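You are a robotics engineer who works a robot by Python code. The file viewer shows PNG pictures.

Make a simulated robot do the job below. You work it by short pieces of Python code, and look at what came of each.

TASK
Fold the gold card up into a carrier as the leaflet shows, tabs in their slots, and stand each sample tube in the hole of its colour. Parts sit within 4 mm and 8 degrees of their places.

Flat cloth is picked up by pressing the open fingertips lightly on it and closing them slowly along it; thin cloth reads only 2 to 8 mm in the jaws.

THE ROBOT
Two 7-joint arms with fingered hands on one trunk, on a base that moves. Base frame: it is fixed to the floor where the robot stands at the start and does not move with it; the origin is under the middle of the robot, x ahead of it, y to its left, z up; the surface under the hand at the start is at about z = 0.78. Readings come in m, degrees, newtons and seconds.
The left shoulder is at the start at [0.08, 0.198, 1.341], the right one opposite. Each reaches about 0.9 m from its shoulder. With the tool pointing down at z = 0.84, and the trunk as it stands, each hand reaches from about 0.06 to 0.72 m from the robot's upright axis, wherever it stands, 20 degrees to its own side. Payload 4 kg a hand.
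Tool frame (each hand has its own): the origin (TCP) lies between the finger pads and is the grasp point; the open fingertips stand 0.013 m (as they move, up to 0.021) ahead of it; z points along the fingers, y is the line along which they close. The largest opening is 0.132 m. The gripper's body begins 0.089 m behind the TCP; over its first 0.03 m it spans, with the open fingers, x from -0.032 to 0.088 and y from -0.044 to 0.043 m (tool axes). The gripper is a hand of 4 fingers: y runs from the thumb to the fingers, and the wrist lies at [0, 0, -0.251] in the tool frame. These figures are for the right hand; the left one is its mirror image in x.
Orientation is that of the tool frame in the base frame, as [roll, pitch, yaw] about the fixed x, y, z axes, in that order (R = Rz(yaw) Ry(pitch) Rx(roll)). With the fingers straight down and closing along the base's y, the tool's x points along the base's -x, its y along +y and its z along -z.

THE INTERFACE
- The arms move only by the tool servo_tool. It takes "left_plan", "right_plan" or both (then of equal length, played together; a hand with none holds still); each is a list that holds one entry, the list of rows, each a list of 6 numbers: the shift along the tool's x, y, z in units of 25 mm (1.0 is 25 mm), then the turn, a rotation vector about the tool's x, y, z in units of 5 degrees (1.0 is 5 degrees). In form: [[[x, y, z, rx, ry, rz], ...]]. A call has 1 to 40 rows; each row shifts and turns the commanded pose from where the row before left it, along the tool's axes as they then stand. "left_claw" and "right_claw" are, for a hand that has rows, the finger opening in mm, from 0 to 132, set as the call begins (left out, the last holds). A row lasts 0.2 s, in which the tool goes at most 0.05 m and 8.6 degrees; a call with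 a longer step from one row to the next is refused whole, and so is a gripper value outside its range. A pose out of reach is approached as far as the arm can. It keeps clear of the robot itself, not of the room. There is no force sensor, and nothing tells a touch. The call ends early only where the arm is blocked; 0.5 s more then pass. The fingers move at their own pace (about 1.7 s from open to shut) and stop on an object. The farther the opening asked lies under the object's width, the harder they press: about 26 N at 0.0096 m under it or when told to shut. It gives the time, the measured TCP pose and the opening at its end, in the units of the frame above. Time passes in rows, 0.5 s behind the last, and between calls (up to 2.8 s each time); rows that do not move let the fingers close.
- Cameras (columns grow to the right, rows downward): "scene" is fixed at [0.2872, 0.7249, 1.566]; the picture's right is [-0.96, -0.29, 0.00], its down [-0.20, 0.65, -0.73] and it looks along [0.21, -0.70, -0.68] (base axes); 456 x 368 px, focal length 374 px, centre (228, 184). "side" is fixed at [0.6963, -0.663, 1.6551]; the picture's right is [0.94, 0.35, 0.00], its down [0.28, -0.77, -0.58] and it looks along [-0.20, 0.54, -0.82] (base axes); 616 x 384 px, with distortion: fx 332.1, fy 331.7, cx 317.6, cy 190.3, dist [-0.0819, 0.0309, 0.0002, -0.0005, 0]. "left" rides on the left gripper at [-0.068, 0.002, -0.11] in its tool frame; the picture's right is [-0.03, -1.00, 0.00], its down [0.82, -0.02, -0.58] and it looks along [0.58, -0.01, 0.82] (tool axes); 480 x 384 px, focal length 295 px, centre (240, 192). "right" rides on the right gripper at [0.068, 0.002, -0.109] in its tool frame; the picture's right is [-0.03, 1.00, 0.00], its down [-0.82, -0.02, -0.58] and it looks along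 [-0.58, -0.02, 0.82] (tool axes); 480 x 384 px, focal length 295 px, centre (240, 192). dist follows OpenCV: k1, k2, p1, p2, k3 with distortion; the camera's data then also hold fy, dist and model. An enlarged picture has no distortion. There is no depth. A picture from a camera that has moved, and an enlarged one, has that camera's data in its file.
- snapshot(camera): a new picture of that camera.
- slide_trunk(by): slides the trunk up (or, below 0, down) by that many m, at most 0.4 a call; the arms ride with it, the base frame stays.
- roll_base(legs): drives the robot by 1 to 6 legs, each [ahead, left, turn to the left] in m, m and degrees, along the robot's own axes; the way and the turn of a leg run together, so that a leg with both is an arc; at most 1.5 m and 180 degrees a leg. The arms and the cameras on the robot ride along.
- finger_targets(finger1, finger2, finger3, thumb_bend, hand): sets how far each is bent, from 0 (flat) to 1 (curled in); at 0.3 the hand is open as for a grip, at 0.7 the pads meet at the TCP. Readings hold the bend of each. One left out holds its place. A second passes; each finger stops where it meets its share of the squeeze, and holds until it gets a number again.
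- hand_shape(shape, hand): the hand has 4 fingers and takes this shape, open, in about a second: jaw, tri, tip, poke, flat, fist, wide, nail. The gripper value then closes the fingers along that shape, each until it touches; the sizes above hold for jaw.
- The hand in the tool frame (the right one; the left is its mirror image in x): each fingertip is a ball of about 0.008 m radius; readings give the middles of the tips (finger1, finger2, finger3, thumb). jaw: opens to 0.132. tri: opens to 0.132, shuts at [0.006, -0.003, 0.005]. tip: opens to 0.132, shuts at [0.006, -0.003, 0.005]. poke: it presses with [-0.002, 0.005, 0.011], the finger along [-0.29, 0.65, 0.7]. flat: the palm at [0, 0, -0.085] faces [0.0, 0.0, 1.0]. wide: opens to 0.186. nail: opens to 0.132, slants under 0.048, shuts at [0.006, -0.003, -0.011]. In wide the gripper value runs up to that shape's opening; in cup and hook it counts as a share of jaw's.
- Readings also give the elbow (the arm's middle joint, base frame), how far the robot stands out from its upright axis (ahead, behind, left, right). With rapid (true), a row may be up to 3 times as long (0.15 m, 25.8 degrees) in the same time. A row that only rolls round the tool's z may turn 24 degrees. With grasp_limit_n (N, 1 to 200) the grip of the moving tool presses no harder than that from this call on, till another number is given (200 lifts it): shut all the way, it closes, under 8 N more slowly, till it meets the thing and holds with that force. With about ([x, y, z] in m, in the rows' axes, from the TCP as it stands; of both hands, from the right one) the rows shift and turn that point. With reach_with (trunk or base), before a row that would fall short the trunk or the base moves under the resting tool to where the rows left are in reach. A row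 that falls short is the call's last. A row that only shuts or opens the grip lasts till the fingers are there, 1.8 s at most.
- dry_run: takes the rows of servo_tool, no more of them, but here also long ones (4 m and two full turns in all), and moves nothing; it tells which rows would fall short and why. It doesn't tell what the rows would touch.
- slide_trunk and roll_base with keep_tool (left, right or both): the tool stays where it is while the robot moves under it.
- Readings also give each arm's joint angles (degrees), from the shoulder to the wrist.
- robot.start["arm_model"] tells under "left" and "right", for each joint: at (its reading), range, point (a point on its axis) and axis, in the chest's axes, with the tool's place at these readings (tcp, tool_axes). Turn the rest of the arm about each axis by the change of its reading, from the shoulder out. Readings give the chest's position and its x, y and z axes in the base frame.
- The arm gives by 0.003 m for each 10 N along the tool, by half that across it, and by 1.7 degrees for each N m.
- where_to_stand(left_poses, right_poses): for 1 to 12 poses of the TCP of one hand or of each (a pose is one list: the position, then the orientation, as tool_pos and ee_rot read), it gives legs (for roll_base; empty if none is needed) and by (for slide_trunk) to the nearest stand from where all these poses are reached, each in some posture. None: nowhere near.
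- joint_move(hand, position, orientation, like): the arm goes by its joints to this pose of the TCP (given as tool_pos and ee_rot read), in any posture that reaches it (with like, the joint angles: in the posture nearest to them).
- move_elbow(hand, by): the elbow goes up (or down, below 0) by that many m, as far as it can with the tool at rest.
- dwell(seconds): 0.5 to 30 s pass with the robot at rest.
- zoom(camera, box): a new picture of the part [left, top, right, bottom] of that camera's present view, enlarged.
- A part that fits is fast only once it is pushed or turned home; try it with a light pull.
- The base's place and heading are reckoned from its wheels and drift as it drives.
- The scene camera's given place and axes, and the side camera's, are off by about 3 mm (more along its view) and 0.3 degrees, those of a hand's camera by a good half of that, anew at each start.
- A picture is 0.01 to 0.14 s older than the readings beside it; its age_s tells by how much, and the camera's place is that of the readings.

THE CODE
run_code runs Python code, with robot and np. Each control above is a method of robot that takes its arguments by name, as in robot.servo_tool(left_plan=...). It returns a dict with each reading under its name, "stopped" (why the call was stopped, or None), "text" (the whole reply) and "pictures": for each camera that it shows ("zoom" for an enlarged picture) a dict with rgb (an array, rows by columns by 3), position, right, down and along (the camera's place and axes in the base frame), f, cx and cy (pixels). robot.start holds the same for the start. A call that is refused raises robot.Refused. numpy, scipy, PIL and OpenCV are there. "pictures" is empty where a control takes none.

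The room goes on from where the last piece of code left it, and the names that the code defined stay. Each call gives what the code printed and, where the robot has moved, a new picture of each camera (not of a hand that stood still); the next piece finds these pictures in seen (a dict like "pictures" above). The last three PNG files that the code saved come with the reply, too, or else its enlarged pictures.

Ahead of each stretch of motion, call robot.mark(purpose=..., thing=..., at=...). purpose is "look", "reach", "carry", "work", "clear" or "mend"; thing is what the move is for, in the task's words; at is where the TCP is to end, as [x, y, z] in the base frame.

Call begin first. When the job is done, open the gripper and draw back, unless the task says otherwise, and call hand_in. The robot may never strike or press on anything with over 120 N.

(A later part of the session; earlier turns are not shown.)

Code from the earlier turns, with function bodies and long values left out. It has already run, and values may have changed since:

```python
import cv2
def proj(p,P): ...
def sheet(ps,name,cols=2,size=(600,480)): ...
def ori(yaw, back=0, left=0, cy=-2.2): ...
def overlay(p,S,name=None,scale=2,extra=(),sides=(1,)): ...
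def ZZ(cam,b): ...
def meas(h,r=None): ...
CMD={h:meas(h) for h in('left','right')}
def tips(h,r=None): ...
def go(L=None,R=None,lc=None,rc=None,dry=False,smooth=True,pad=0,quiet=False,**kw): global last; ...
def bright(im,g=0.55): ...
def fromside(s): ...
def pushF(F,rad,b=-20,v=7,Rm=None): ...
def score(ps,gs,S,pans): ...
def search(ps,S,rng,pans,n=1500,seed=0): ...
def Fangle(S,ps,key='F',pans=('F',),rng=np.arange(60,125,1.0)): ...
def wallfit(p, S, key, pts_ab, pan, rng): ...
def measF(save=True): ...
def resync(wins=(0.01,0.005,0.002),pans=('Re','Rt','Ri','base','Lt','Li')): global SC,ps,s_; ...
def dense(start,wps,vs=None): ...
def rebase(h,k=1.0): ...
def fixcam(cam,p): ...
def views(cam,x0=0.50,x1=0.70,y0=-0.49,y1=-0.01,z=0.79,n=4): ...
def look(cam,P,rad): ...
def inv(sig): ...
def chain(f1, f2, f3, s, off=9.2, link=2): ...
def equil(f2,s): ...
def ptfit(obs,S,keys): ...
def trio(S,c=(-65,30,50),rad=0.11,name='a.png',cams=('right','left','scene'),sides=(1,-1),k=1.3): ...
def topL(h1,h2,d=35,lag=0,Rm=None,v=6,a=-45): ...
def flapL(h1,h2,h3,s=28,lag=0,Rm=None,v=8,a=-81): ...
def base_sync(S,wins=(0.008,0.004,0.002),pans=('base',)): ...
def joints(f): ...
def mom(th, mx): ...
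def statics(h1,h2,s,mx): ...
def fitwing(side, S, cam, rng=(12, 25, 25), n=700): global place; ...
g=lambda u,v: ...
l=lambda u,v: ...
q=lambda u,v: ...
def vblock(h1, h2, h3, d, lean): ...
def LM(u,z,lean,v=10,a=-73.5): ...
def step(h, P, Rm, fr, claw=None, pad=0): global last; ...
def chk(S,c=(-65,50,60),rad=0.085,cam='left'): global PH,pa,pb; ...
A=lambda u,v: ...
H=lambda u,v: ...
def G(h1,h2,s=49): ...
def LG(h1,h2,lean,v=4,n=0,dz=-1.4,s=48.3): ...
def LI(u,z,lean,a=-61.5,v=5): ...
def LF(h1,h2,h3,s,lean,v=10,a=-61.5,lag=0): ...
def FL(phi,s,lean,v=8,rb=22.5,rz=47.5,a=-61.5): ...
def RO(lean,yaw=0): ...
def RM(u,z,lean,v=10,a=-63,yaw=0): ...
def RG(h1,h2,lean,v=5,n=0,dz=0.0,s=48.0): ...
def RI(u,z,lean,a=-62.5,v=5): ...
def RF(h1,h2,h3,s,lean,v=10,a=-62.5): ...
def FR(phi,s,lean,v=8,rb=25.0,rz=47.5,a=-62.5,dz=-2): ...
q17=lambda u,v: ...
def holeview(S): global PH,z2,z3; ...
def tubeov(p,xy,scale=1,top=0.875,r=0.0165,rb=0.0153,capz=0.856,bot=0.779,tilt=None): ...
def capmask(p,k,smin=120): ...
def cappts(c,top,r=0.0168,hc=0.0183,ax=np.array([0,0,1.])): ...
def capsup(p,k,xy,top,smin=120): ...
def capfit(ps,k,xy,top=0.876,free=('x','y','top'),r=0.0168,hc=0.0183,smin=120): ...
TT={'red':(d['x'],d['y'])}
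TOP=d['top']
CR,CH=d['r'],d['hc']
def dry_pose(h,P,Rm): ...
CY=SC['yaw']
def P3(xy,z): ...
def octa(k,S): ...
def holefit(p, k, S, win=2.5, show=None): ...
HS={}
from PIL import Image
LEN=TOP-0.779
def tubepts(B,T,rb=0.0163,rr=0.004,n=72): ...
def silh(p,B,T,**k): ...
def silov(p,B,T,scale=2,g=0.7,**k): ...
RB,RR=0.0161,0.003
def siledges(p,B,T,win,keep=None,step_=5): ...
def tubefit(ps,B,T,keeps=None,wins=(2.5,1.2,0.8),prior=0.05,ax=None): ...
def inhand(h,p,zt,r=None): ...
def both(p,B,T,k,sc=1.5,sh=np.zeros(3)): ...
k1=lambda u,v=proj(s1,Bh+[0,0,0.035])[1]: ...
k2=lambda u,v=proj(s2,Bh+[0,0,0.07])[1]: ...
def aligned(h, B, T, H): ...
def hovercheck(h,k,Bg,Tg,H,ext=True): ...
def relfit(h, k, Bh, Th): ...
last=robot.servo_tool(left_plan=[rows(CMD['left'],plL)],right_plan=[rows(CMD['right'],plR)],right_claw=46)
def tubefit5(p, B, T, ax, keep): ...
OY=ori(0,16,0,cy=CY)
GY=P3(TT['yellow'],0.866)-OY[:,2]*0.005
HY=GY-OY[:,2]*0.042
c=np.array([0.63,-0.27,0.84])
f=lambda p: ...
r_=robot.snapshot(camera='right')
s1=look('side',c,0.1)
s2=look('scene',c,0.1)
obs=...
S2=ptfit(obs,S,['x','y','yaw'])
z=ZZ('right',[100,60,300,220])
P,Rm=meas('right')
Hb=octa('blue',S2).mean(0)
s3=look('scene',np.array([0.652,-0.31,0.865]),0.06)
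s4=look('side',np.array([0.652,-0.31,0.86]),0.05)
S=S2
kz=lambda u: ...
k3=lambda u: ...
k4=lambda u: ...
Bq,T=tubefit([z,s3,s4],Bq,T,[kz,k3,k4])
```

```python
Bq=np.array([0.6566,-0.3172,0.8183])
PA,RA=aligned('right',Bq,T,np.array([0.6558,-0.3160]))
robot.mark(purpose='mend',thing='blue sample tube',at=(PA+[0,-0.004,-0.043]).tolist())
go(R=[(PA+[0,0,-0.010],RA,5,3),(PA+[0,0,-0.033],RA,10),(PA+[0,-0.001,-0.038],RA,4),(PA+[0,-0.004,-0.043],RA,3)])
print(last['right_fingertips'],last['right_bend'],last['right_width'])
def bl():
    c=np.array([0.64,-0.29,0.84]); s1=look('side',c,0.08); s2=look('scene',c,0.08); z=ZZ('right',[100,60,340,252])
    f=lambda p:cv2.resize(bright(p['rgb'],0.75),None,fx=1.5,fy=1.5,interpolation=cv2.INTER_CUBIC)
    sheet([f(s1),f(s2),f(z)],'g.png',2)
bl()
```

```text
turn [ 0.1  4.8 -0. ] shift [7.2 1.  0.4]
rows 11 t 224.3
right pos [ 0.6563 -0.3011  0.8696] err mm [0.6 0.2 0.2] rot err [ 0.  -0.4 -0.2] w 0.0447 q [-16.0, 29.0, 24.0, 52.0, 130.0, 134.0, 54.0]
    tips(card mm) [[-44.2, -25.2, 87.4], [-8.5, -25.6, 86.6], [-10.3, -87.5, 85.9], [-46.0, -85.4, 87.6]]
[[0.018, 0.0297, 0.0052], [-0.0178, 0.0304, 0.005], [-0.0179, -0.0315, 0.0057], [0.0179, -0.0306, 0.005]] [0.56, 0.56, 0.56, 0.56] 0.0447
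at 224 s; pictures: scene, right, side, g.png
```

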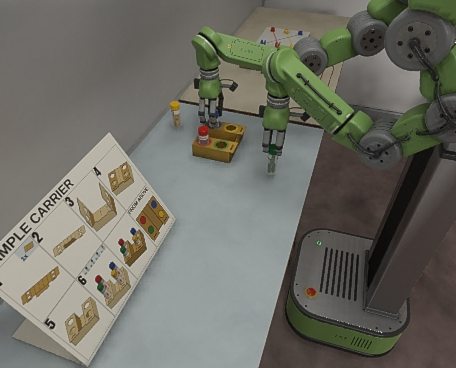

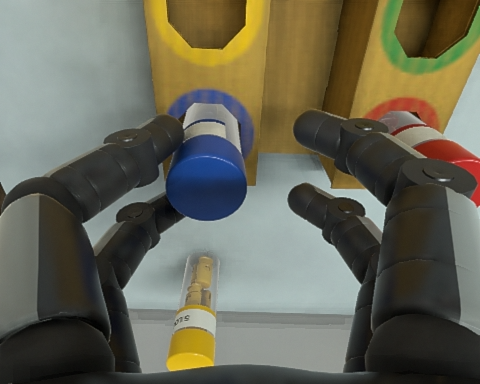

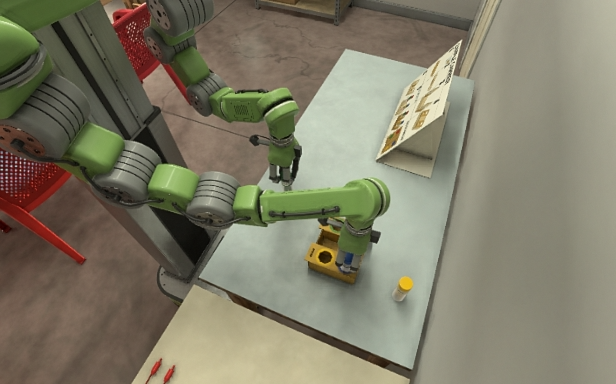

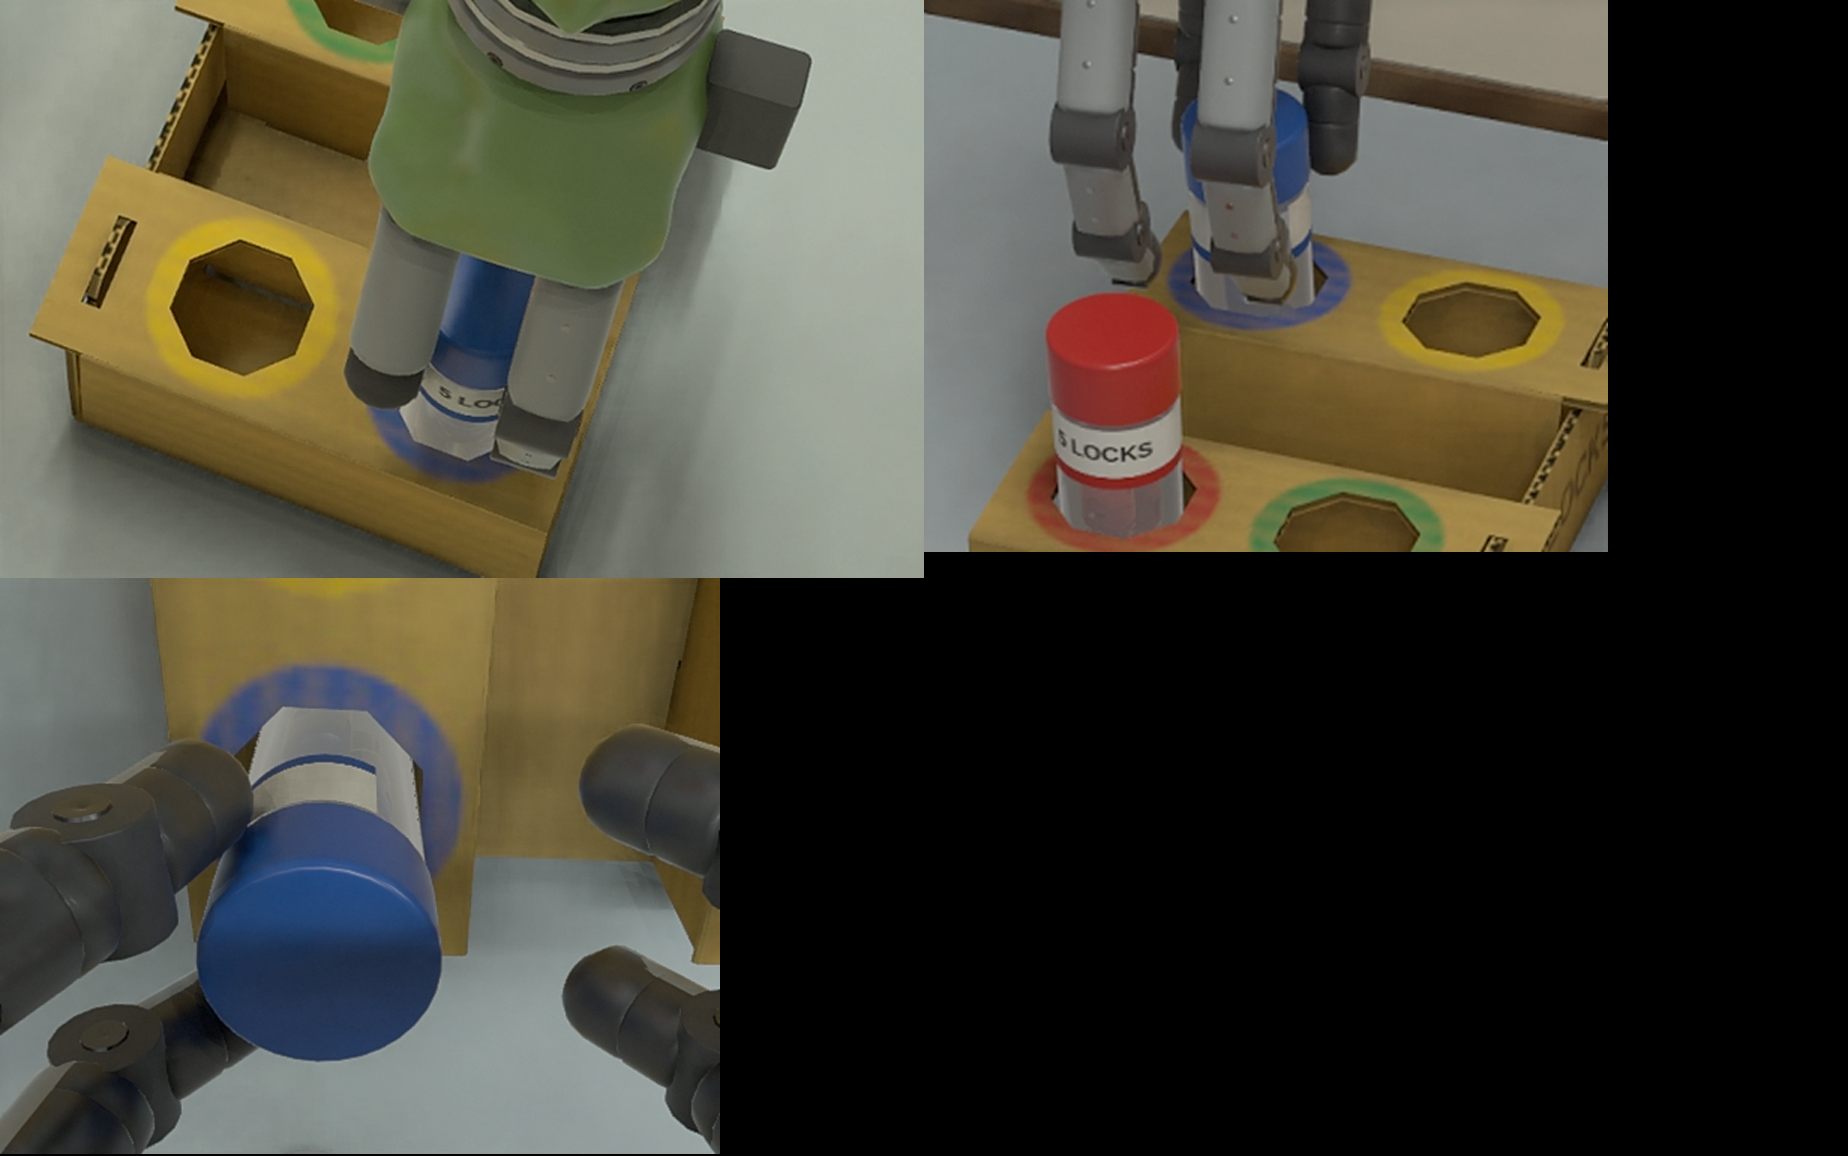

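```python
for k in('green','yellow'):
    holefit(look('scene',octa(k,S).mean(0),0.035),k,S)
holefit(look('side',octa('yellow',S).mean(0),0.035),'yellow',S)
zl2=ZZ('left',[165,65,315,225]); P,Rm=meas('left'); T=P+Rm@[-0.001,0.001,-0.0062]
Bg,Tg=tubefit5(zl2,T+Rm@[0.001,0,LEN],T,Rm.T[:2],lambda u:u[1]<98 or 235<u[1]<275 and u[0]<200 or u[1]>290)
print(((Bg-P)@Rm*1000).round(1),((Tg-P)@Rm*1000).round(1),Bg.round(4),Tg.round(4))
s2=look('scene',Bg+[0,0,0.045],0.06)
sheet([silov(zl2,Bg,Tg,1.5,rb=RB,rr=RR),silov(s2,Bg,Tg,1.5,rb=RB,rr=RR)],'h.png',2)
print(last['left_fingertips'])
pr_=robot.snapshot(camera='right')['pictures']['right']; capfit([pr_],'blue',(0.656,-0.3156),0.8805,free=('x','y'),r=CR,hc=CH)
```

```text
green centre [ 0.5979 -0.2124  0.8276] shift [ 1.1 -1.8] grow 0.1 n 24 med 0.04
yellow centre [ 0.5955 -0.3164  0.8272] shift [ 1.1 -2.2] grow -0.23 n 24 med 0.19
yellow centre [ 0.5953 -0.3153  0.8272] shift [ 0.9 -1.1] grow 0.09 n 24 med 0.04
fit dB [-0.2  0.4] dT [-2.  -0.5] n [92] med 0.05
free z [-0.1  0.  -0.3 -0.   0.4] 0.047
[-0.3  1.4 92.6] [-3.4  0.5 -6.6] [ 0.4159 -0.1478  0.8085] [ 0.4129 -0.1482  0.9077]
[[-0.0182, 0.0146, 0.0048], [0.0178, 0.0072, 0.0029], [0.0174, -0.0049, 0.0026], [-0.02, -0.0098, 0.0041]]
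blue {'x': 0.6571, 'y': -0.3144} med 0.24 max 1.3
at 224 s; pictures: h.png
```

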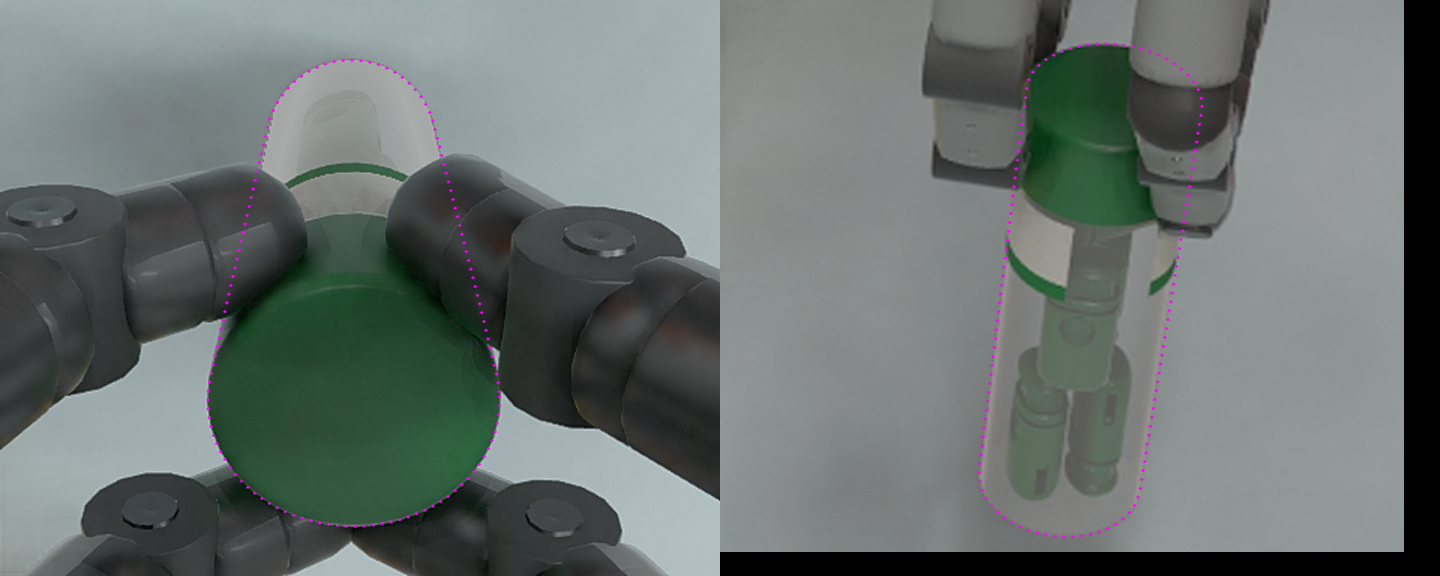

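```python
S=dict(S); S['x']+=0.0008; S['y']-=0.0012
HG=octa('green',S).mean(0); print(HG)
PLh,RLh=aligned('left',Bg,Tg,HG); PLh=PLh+[0,0,0.8338-Bg[2]]
P0_,R0r=CMD['right']
robot.mark(purpose='carry',thing='green sample tube (right hand goes to the yellow tube)',at=PLh.tolist())
WR=[(P0_+[0.0005,-0.010,0.003],R0r,6,2),(P3(P0_+[0.001,-0.013,0],0.905),R0r,18),(np.array([0.70,-0.32,0.928]),ori(0,5,0,cy=CY),28),(HY+[-0.02,0.002,0.01],OY,34),(HY,OY,12)]
WL=[(np.array([0.435,-0.154,0.928]),RLh,12),(np.array([0.50,-0.177,0.944]),RLh,22),(P3(PLh+[-0.012,0.004,0],0.938),RLh,28),(PLh,RLh,8)]
go(L=WL,R=WR)
P2,Rm2=meas('left')
Bh,Th,s1,s2=hovercheck('left','green',P2+Rm2@((Bg-P)@Rm),P2+Rm2@((Tg-P)@Rm),HG)
res,Be,Te=relfit('left','green',Bh,Th)
pr_=robot.snapshot(camera='right')['pictures']['right']; dY=capfit([pr_],'yellow',TT['yellow'],TOP,free=('x','y'),r=CR,hc=CH); print(TT['yellow'],HY,GY)
```

```text
[ 0.59755951 -0.21184531  0.82759808]
turn [-0.2  1.7  0. ] shift [ 1.844e+02 -6.370e+01 -1.000e-01]
rows 14 t 227.8
left pos [ 0.6017 -0.2128  0.9246] err mm [ 1.1 -2.5 -0.2] rot err [0.5 0.  0. ] w 0.0102 q [-19.0, 10.0, 51.0, 52.0, 115.0, 154.0, 46.0]
    tips(card mm) [[-93.6, 23.3, 143.9], [-57.7, 28.9, 143.6], [-57.3, 41.0, 142.5], [-94.0, 47.4, 143.3]]
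right pos [ 0.7974 -0.3332  0.9135] err mm [0.8 0.5 2.3] rot err [ 0.2  0.  -0. ] w 0.0454 q [-11.0, 49.0, 9.0, 44.0, 145.0, 103.0, 66.0]
    tips(card mm) [[96.2, -65.3, 125.2], [130.7, -67.7, 136.2], [129.4, -128.9, 136.4], [94.5, -128.1, 126.3]]
fit dB [-0.9 -0.1] dT [ 2.  -0.4] n [85] med 0.01
hand [ 0.5978 -0.2138  0.8321] [ 0.6005 -0.213   0.9312] hole [ 0.5976 -0.2118  0.8276]
hand hole [ 0.5972 -0.2117  0.8276] n 23 med 0.01
side hole [ 0.5981 -0.21    0.8276] n 11 med 0.46
scene hole [ 0.5978 -0.2124  0.8276] n 29 med 0.05
fit dB [ 0.6 -0.4] dT [ 0.5 -0.4] n [14, 97] med 0.12
ext [ 0.5984 -0.2142  0.8321] [ 0.601  -0.2134  0.9312] hand [ 0.5978 -0.2138  0.8321] [ 0.6005 -0.213   0.9312]
yellow {'x': 0.8065, 'y': -0.3332} med 0.15 max 0.6
(np.float64(0.8095211538801518), np.float64(-0.333123980819456)) [ 0.7965782  -0.33368151  0.9111793 ] [ 0.80814424 -0.33318329  0.87080631]
at 228 s; pictures: scene, right, left, side, g.png
```

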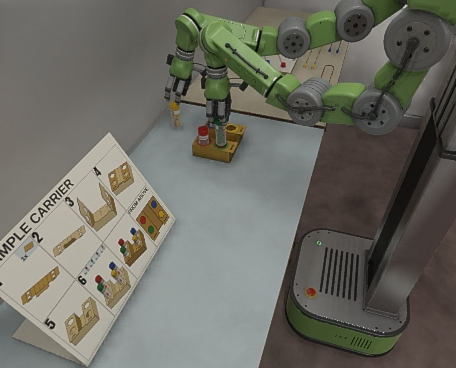

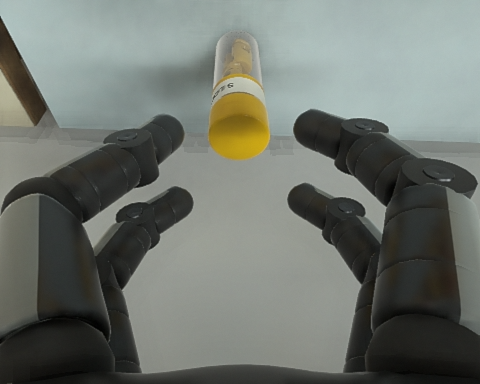

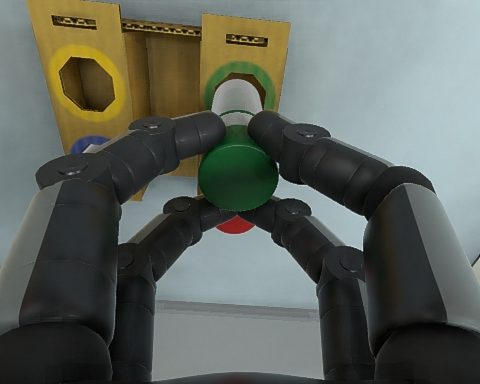

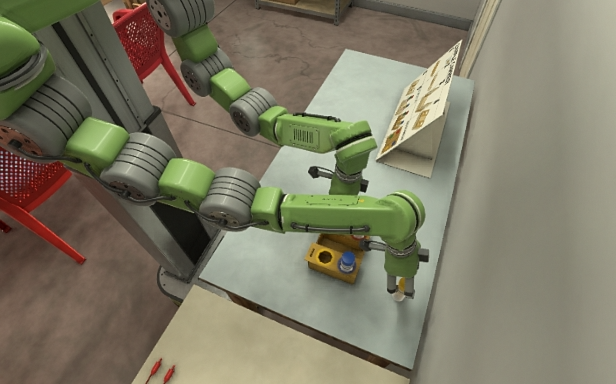

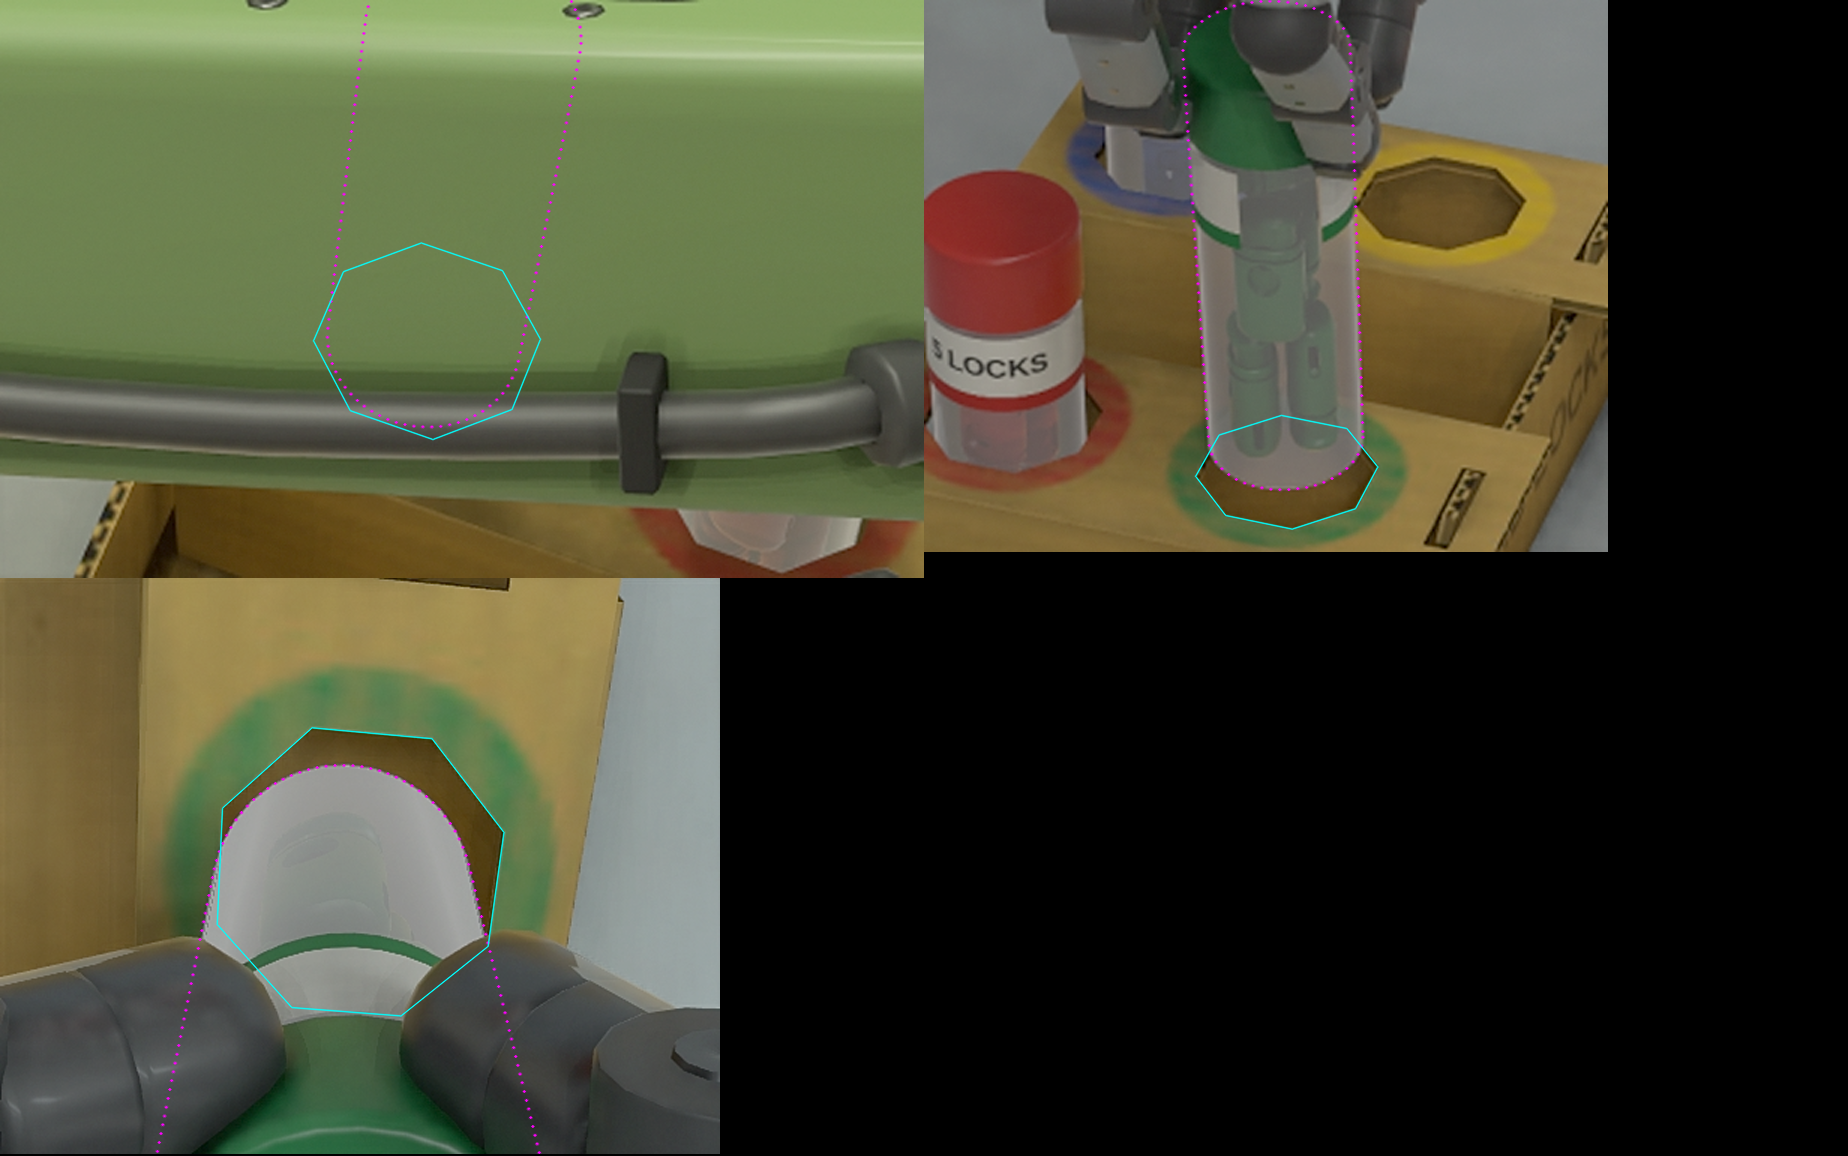

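```python
zy=ZZ('right',[160,20,320,170]); P,Rm=meas('right')
By,Ty=tubefit5(zy,P3((0.8075,-0.3332),0.779),P3((0.8068,-0.3332),TOP),np.eye(3)[:2],None); print(By.round(4),Ty.round(4))
s1=look('side',P3(TT['yellow'],0.86),0.07); s2=look('scene',P3(TT['yellow'],0.86),0.07)
ims=[silov(zy,By,Ty,1.5,rb=RB,rr=RR)]
for p in(s1,s2):
    im=silov(p,P3(TT['yellow'],0.779),P3(TT['yellow'],TOP),1.5,rb=RB,rr=RR)
    for t_ in tips('right'):
        u=proj(p,t_)*1.5; rr_=0.008*p['f']/((t_-p['position'])@p['along'])*1.5; cv2.circle(im,(int(u[0]),int(u[1])),int(rr_),(0,255,255),1,cv2.LINE_AA)
    ims.append(im)
sheet(ims,'g.png',2)
```

```text
fit dB [-1.3 -0.2] dT [-1.1 -0.1] n [151] med 0.13
free z [-0. -0.  0. -0. -0.] 0.128
[ 0.8062 -0.3334  0.779 ] [ 0.8057 -0.3333  0.8782]
at 228 s; pictures: g.png
```

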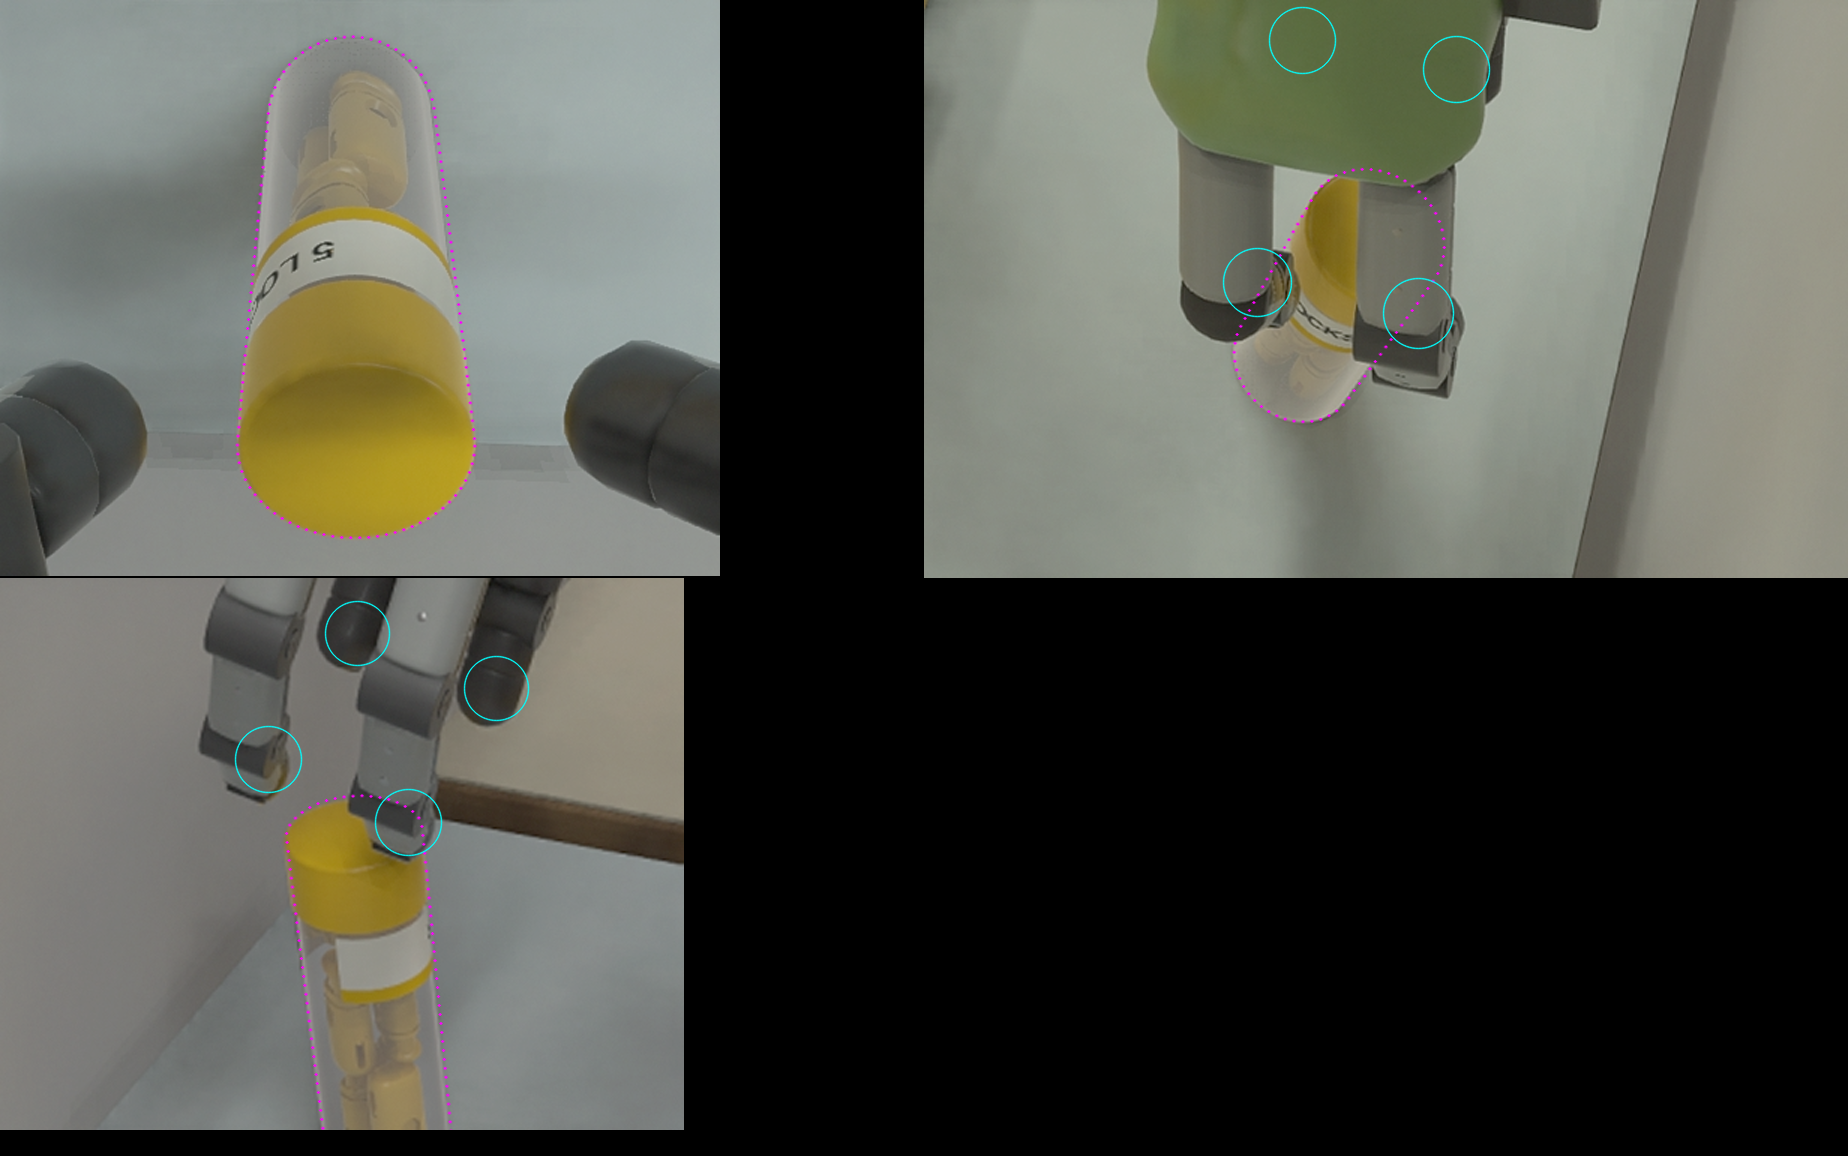

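```python
PA,RA=aligned('left',Bh,Th,Bh+[-0.0006,0.0016,0])
GY=np.array([0.8048,-0.3338,0.8697])
robot.mark(purpose='carry',thing='green sample tube (right hand reaches the yellow tube)',at=(PA+[0,0,-0.052]).tolist())
z0=meas('left')[0][2]
go(L=[(PA+[0,0,-0.001],RA,3,2),(PA+[0,0,-0.013],RA,5)],R=[(GY,OY,12)])
dz=meas('left')[0][2]-z0
Bh,Th,s1,s2=hovercheck('left','green',P3(HG,Bh[2]+dz),P3(HG,Th[2]+dz),HG)
res,Be,Te=relfit('left','green',Bh,Th)
zy=ZZ('right',[150,20,330,230]); P,Rm=meas('right')
By,Ty=tubefit5(zy,P3((0.807,-0.3332),0.779),P3((0.807,-0.3332),TOP),np.eye(3)[:2],None); print(By.round(4),Ty.round(4),tips('right').round(4),tips('right').mean(0).round(4))
Image.fromarray(silov(zy,By,Ty,1.5,rb=RB,rr=RR)).save('h.png')
```

```text
turn [ 0.5 -1.5  0. ] shift [-3.1  0.8  0.1]
rows 7 t 230.4
left pos [ 0.5982 -0.2117  0.9094] err mm [ 0.7 -2.2 -2.4] rot err [0.4 0.2 0.1] w 0.0102 q [-19.0, 9.0, 49.0, 56.0, 117.0, 151.0, 49.0]
    tips(card mm) [[-96.9, 24.6, 128.1], [-61.0, 30.3, 128.8], [-60.6, 42.4, 127.8], [-97.4, 48.8, 127.7]]
right pos [ 0.8062 -0.3323  0.8722] err mm [1.4 1.5 2.5] rot err [ 0.2  0.  -0. ] w 0.0454 q [-11.0, 54.0, 1.0, 36.0, 151.0, 91.0, 72.0]
    tips(card mm) [[105.0, -65.1, 83.9], [139.6, -67.4, 94.9], [138.2, -128.7, 95.1], [103.4, -127.8, 85.0]]
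fit dB [-1.8  0.1] dT [-0.8 -0.3] n [82] med 0.07
hand [ 0.5957 -0.2121  0.8169] [ 0.5968 -0.2116  0.916 ] hole [ 0.5976 -0.2118  0.8276]
scene hole [ 0.5977 -0.2124  0.8276] n 7 med 0.07
fit dB [0.3 0.1] dT [0.3 0.1] n [0, 73] med 0.2
ext [ 0.596  -0.212   0.8169] [ 0.5971 -0.2115  0.916 ] hand [ 0.5957 -0.2121  0.8169] [ 0.5968 -0.2116  0.916 ]
fit dB [-0.6  0.5] dT [-0.6  0.5] n [140] med 0.15
free z [ 0.2 -0.1  0.6  0.1 -0.4] 0.143
[ 0.8066 -0.3328  0.7786] [ 0.807  -0.3326  0.8778] [[ 0.7887 -0.3013  0.8614]
 [ 0.8234 -0.3011  0.8724]
 [ 0.8264 -0.3624  0.8726]
 [ 0.7916 -0.364   0.8625]] [ 0.8075 -0.3322  0.8672]
at 230 s; pictures: scene, right, left, side, g.png, h.png
```

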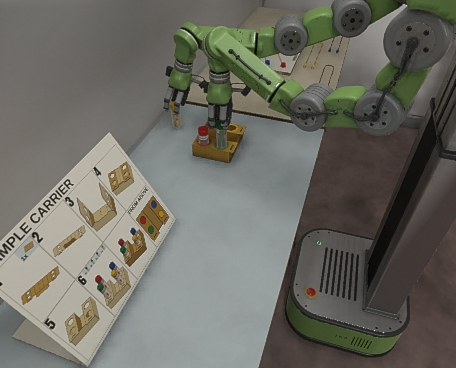

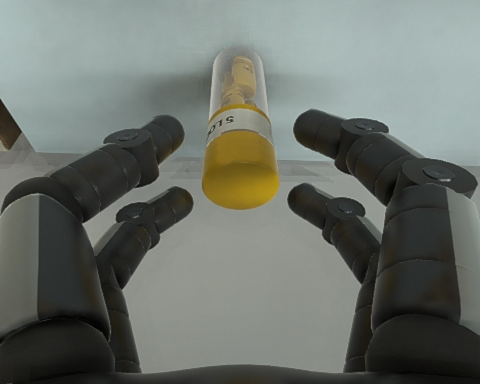

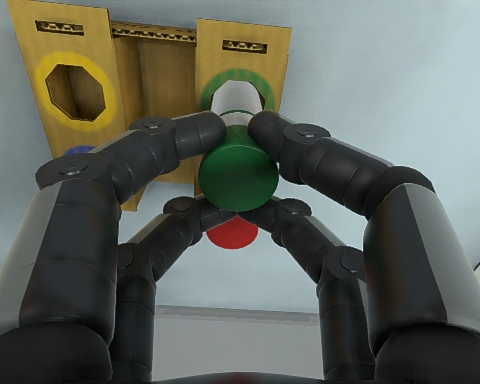

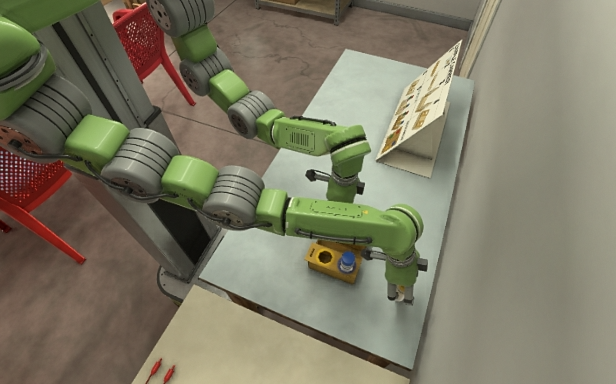

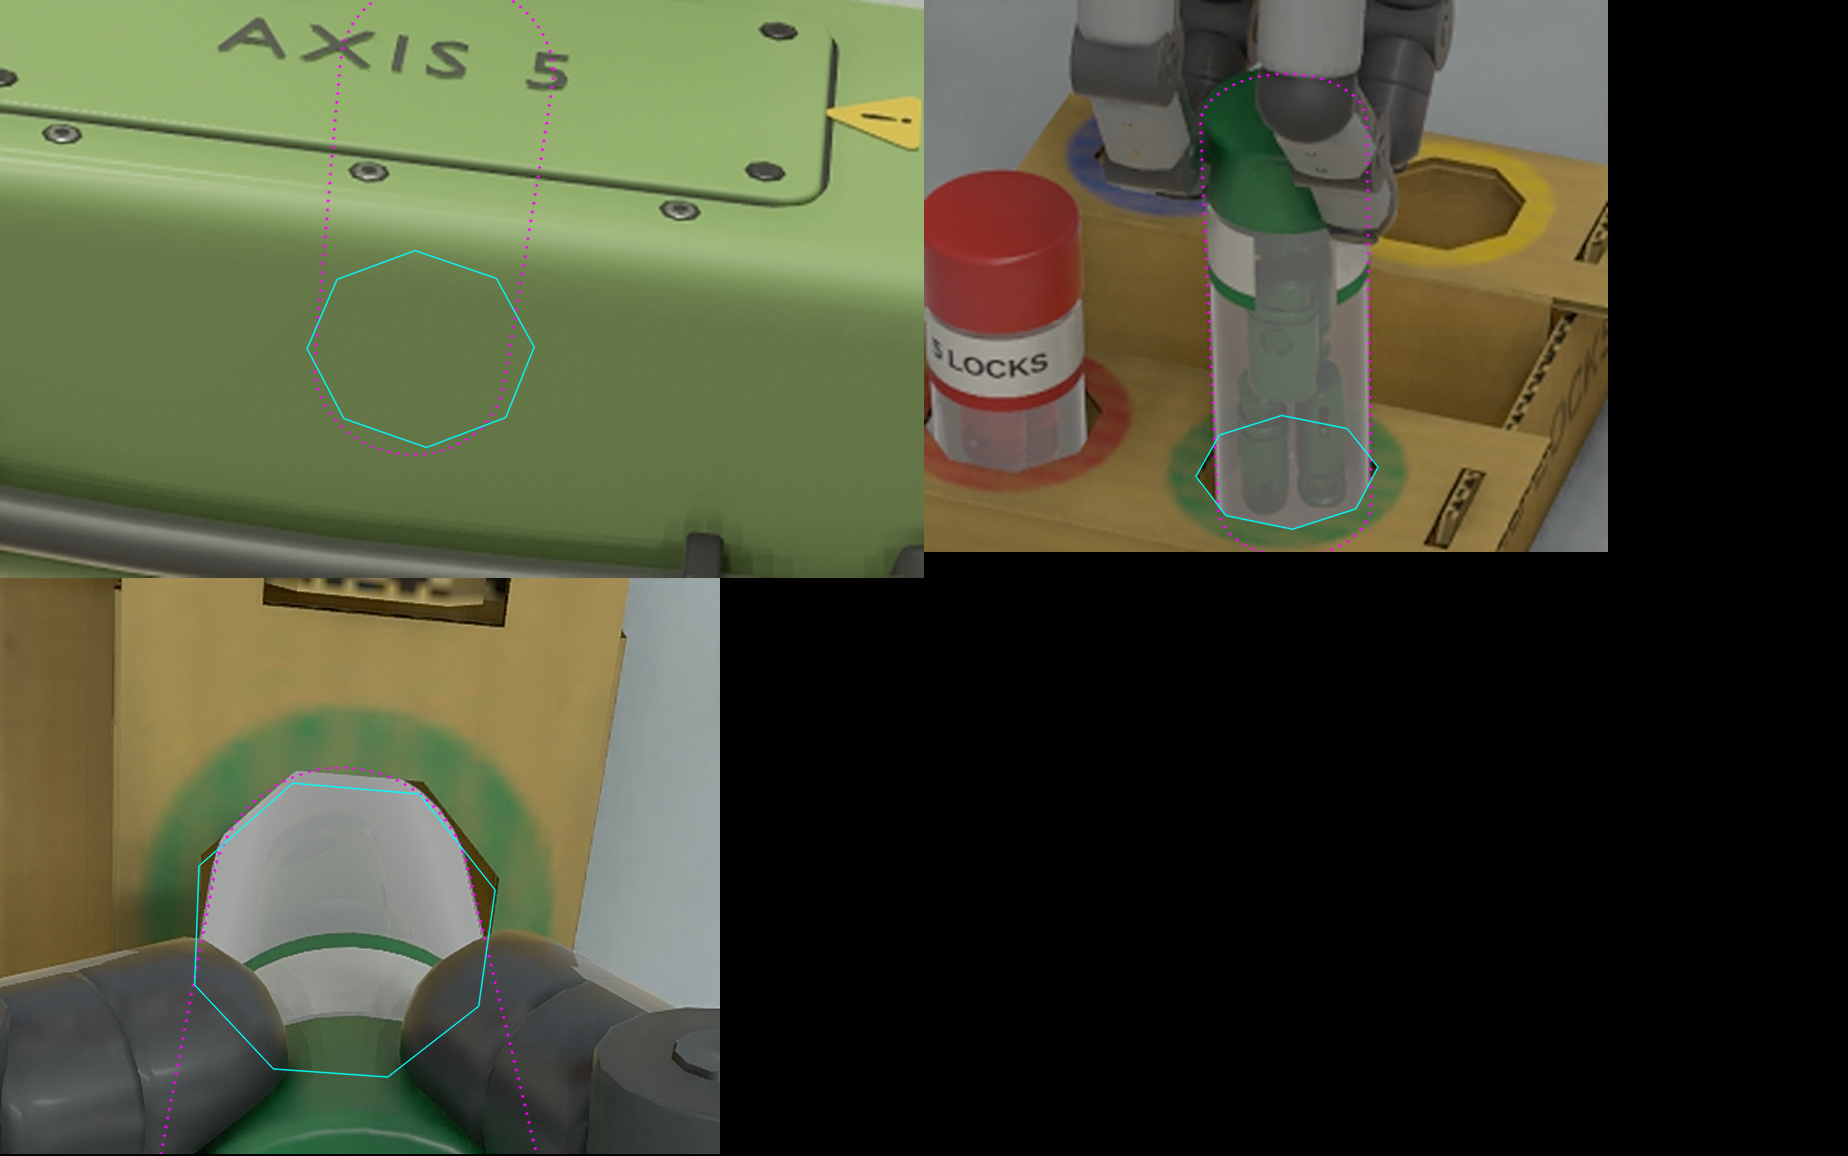

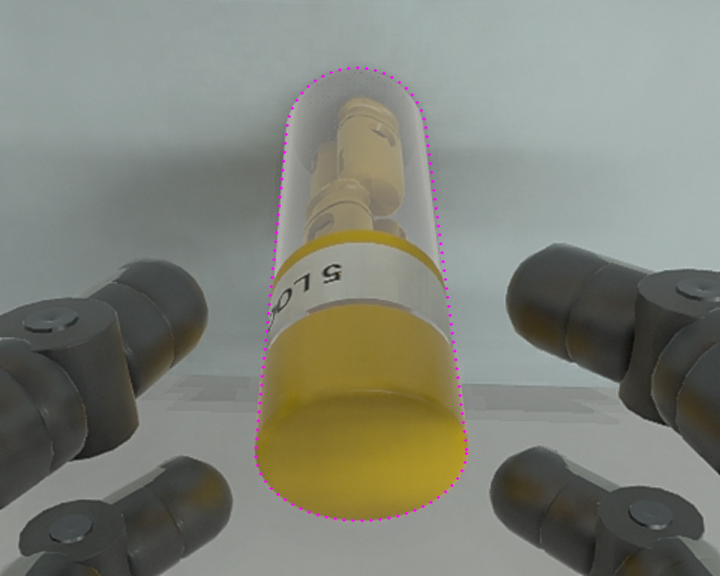

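```python
P1=CMD['left'][0]+[0.0009,0.0002,0]
GY=GY+[-0.0003,-0.0004,-0.0012]
go(L=[(P3(P1,0.902),RA,8),(P3(P1,0.880),RA,11),(P3(P1,0.8741),RA,4)],R=[(GY,OY,1)],rc=9)
print(last['right_fingertips'],last['right_bend'],last['right_width']); print(last['left_fingertips'],last['left_bend'])
zy=ZZ('right',[150,20,330,230]); P,Rm=meas('right')
ky=lambda u:u[1]<165 or u[1]>325
By,Ty=tubefit5(zy,P3((0.807,-0.3332),0.779),P3((0.807,-0.3332),TOP),np.eye(3)[:2],ky); print(By.round(4),Ty.round(4))
s2=look('scene',HG+[0,0,0.03],0.07); s1=look('scene',P3(TT['yellow'],0.84),0.07)
sheet([silov(zy,By,Ty,1.5,rb=RB,rr=RR),silov(s1,By,Ty,1.5,rb=RB,rr=RR),silov(s2,P3(HG,0.7813),P3(HG,0.8805),1.5)],'h.png',2)
```

```text
rows 7 t 232.3
left pos [ 0.5986 -0.2115  0.8733] err mm [ 0.2 -2.2 -0.8] rot err [0.4 0.2 0.1] w 0.0102 q [-19.0, 10.0, 40.0, 60.0, 123.0, 143.0, 55.0]
    tips(card mm) [[-96.5, 24.8, 92.0], [-60.6, 30.4, 92.7], [-60.2, 42.6, 91.7], [-97.0, 48.9, 91.6]]
right pos [ 0.8057 -0.3351  0.8694] err mm [ 1.2 -0.9  0.9] rot err [ 0.1  0.1 -0. ] w 0.0139 q [-11.0, 54.0, 1.0, 36.0, 151.0, 91.0, 72.0]
    tips(card mm) [[103.1, -88.1, 83.3], [138.4, -87.4, 93.3], [137.6, -114.4, 93.3], [101.8, -110.9, 84.2]]
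[[0.0185, 0.0114, 0.0037], [-0.0182, 0.0131, 0.0038], [-0.0182, -0.0139, 0.0037], [0.0188, -0.0114, 0.0026]] [0.69, 0.67, 0.67, 0.67] 0.0139
[[-0.0179, 0.0138, 0.0037], [0.0178, 0.0072, 0.0029], [0.0179, -0.0049, 0.0041], [-0.019, -0.0103, 0.0044]] [0.67, 0.71, 0.72, 0.67]
fit dB [ 2.6 -1.1] dT [-0.3 -0.7] n [83] med 0.15
free z [ 0. -0. -0. -0. -0.] 0.145
[ 0.8096 -0.3343  0.779 ] [ 0.8067 -0.3339  0.8782]
at 232 s; pictures: scene, right, left, side, h.png
```

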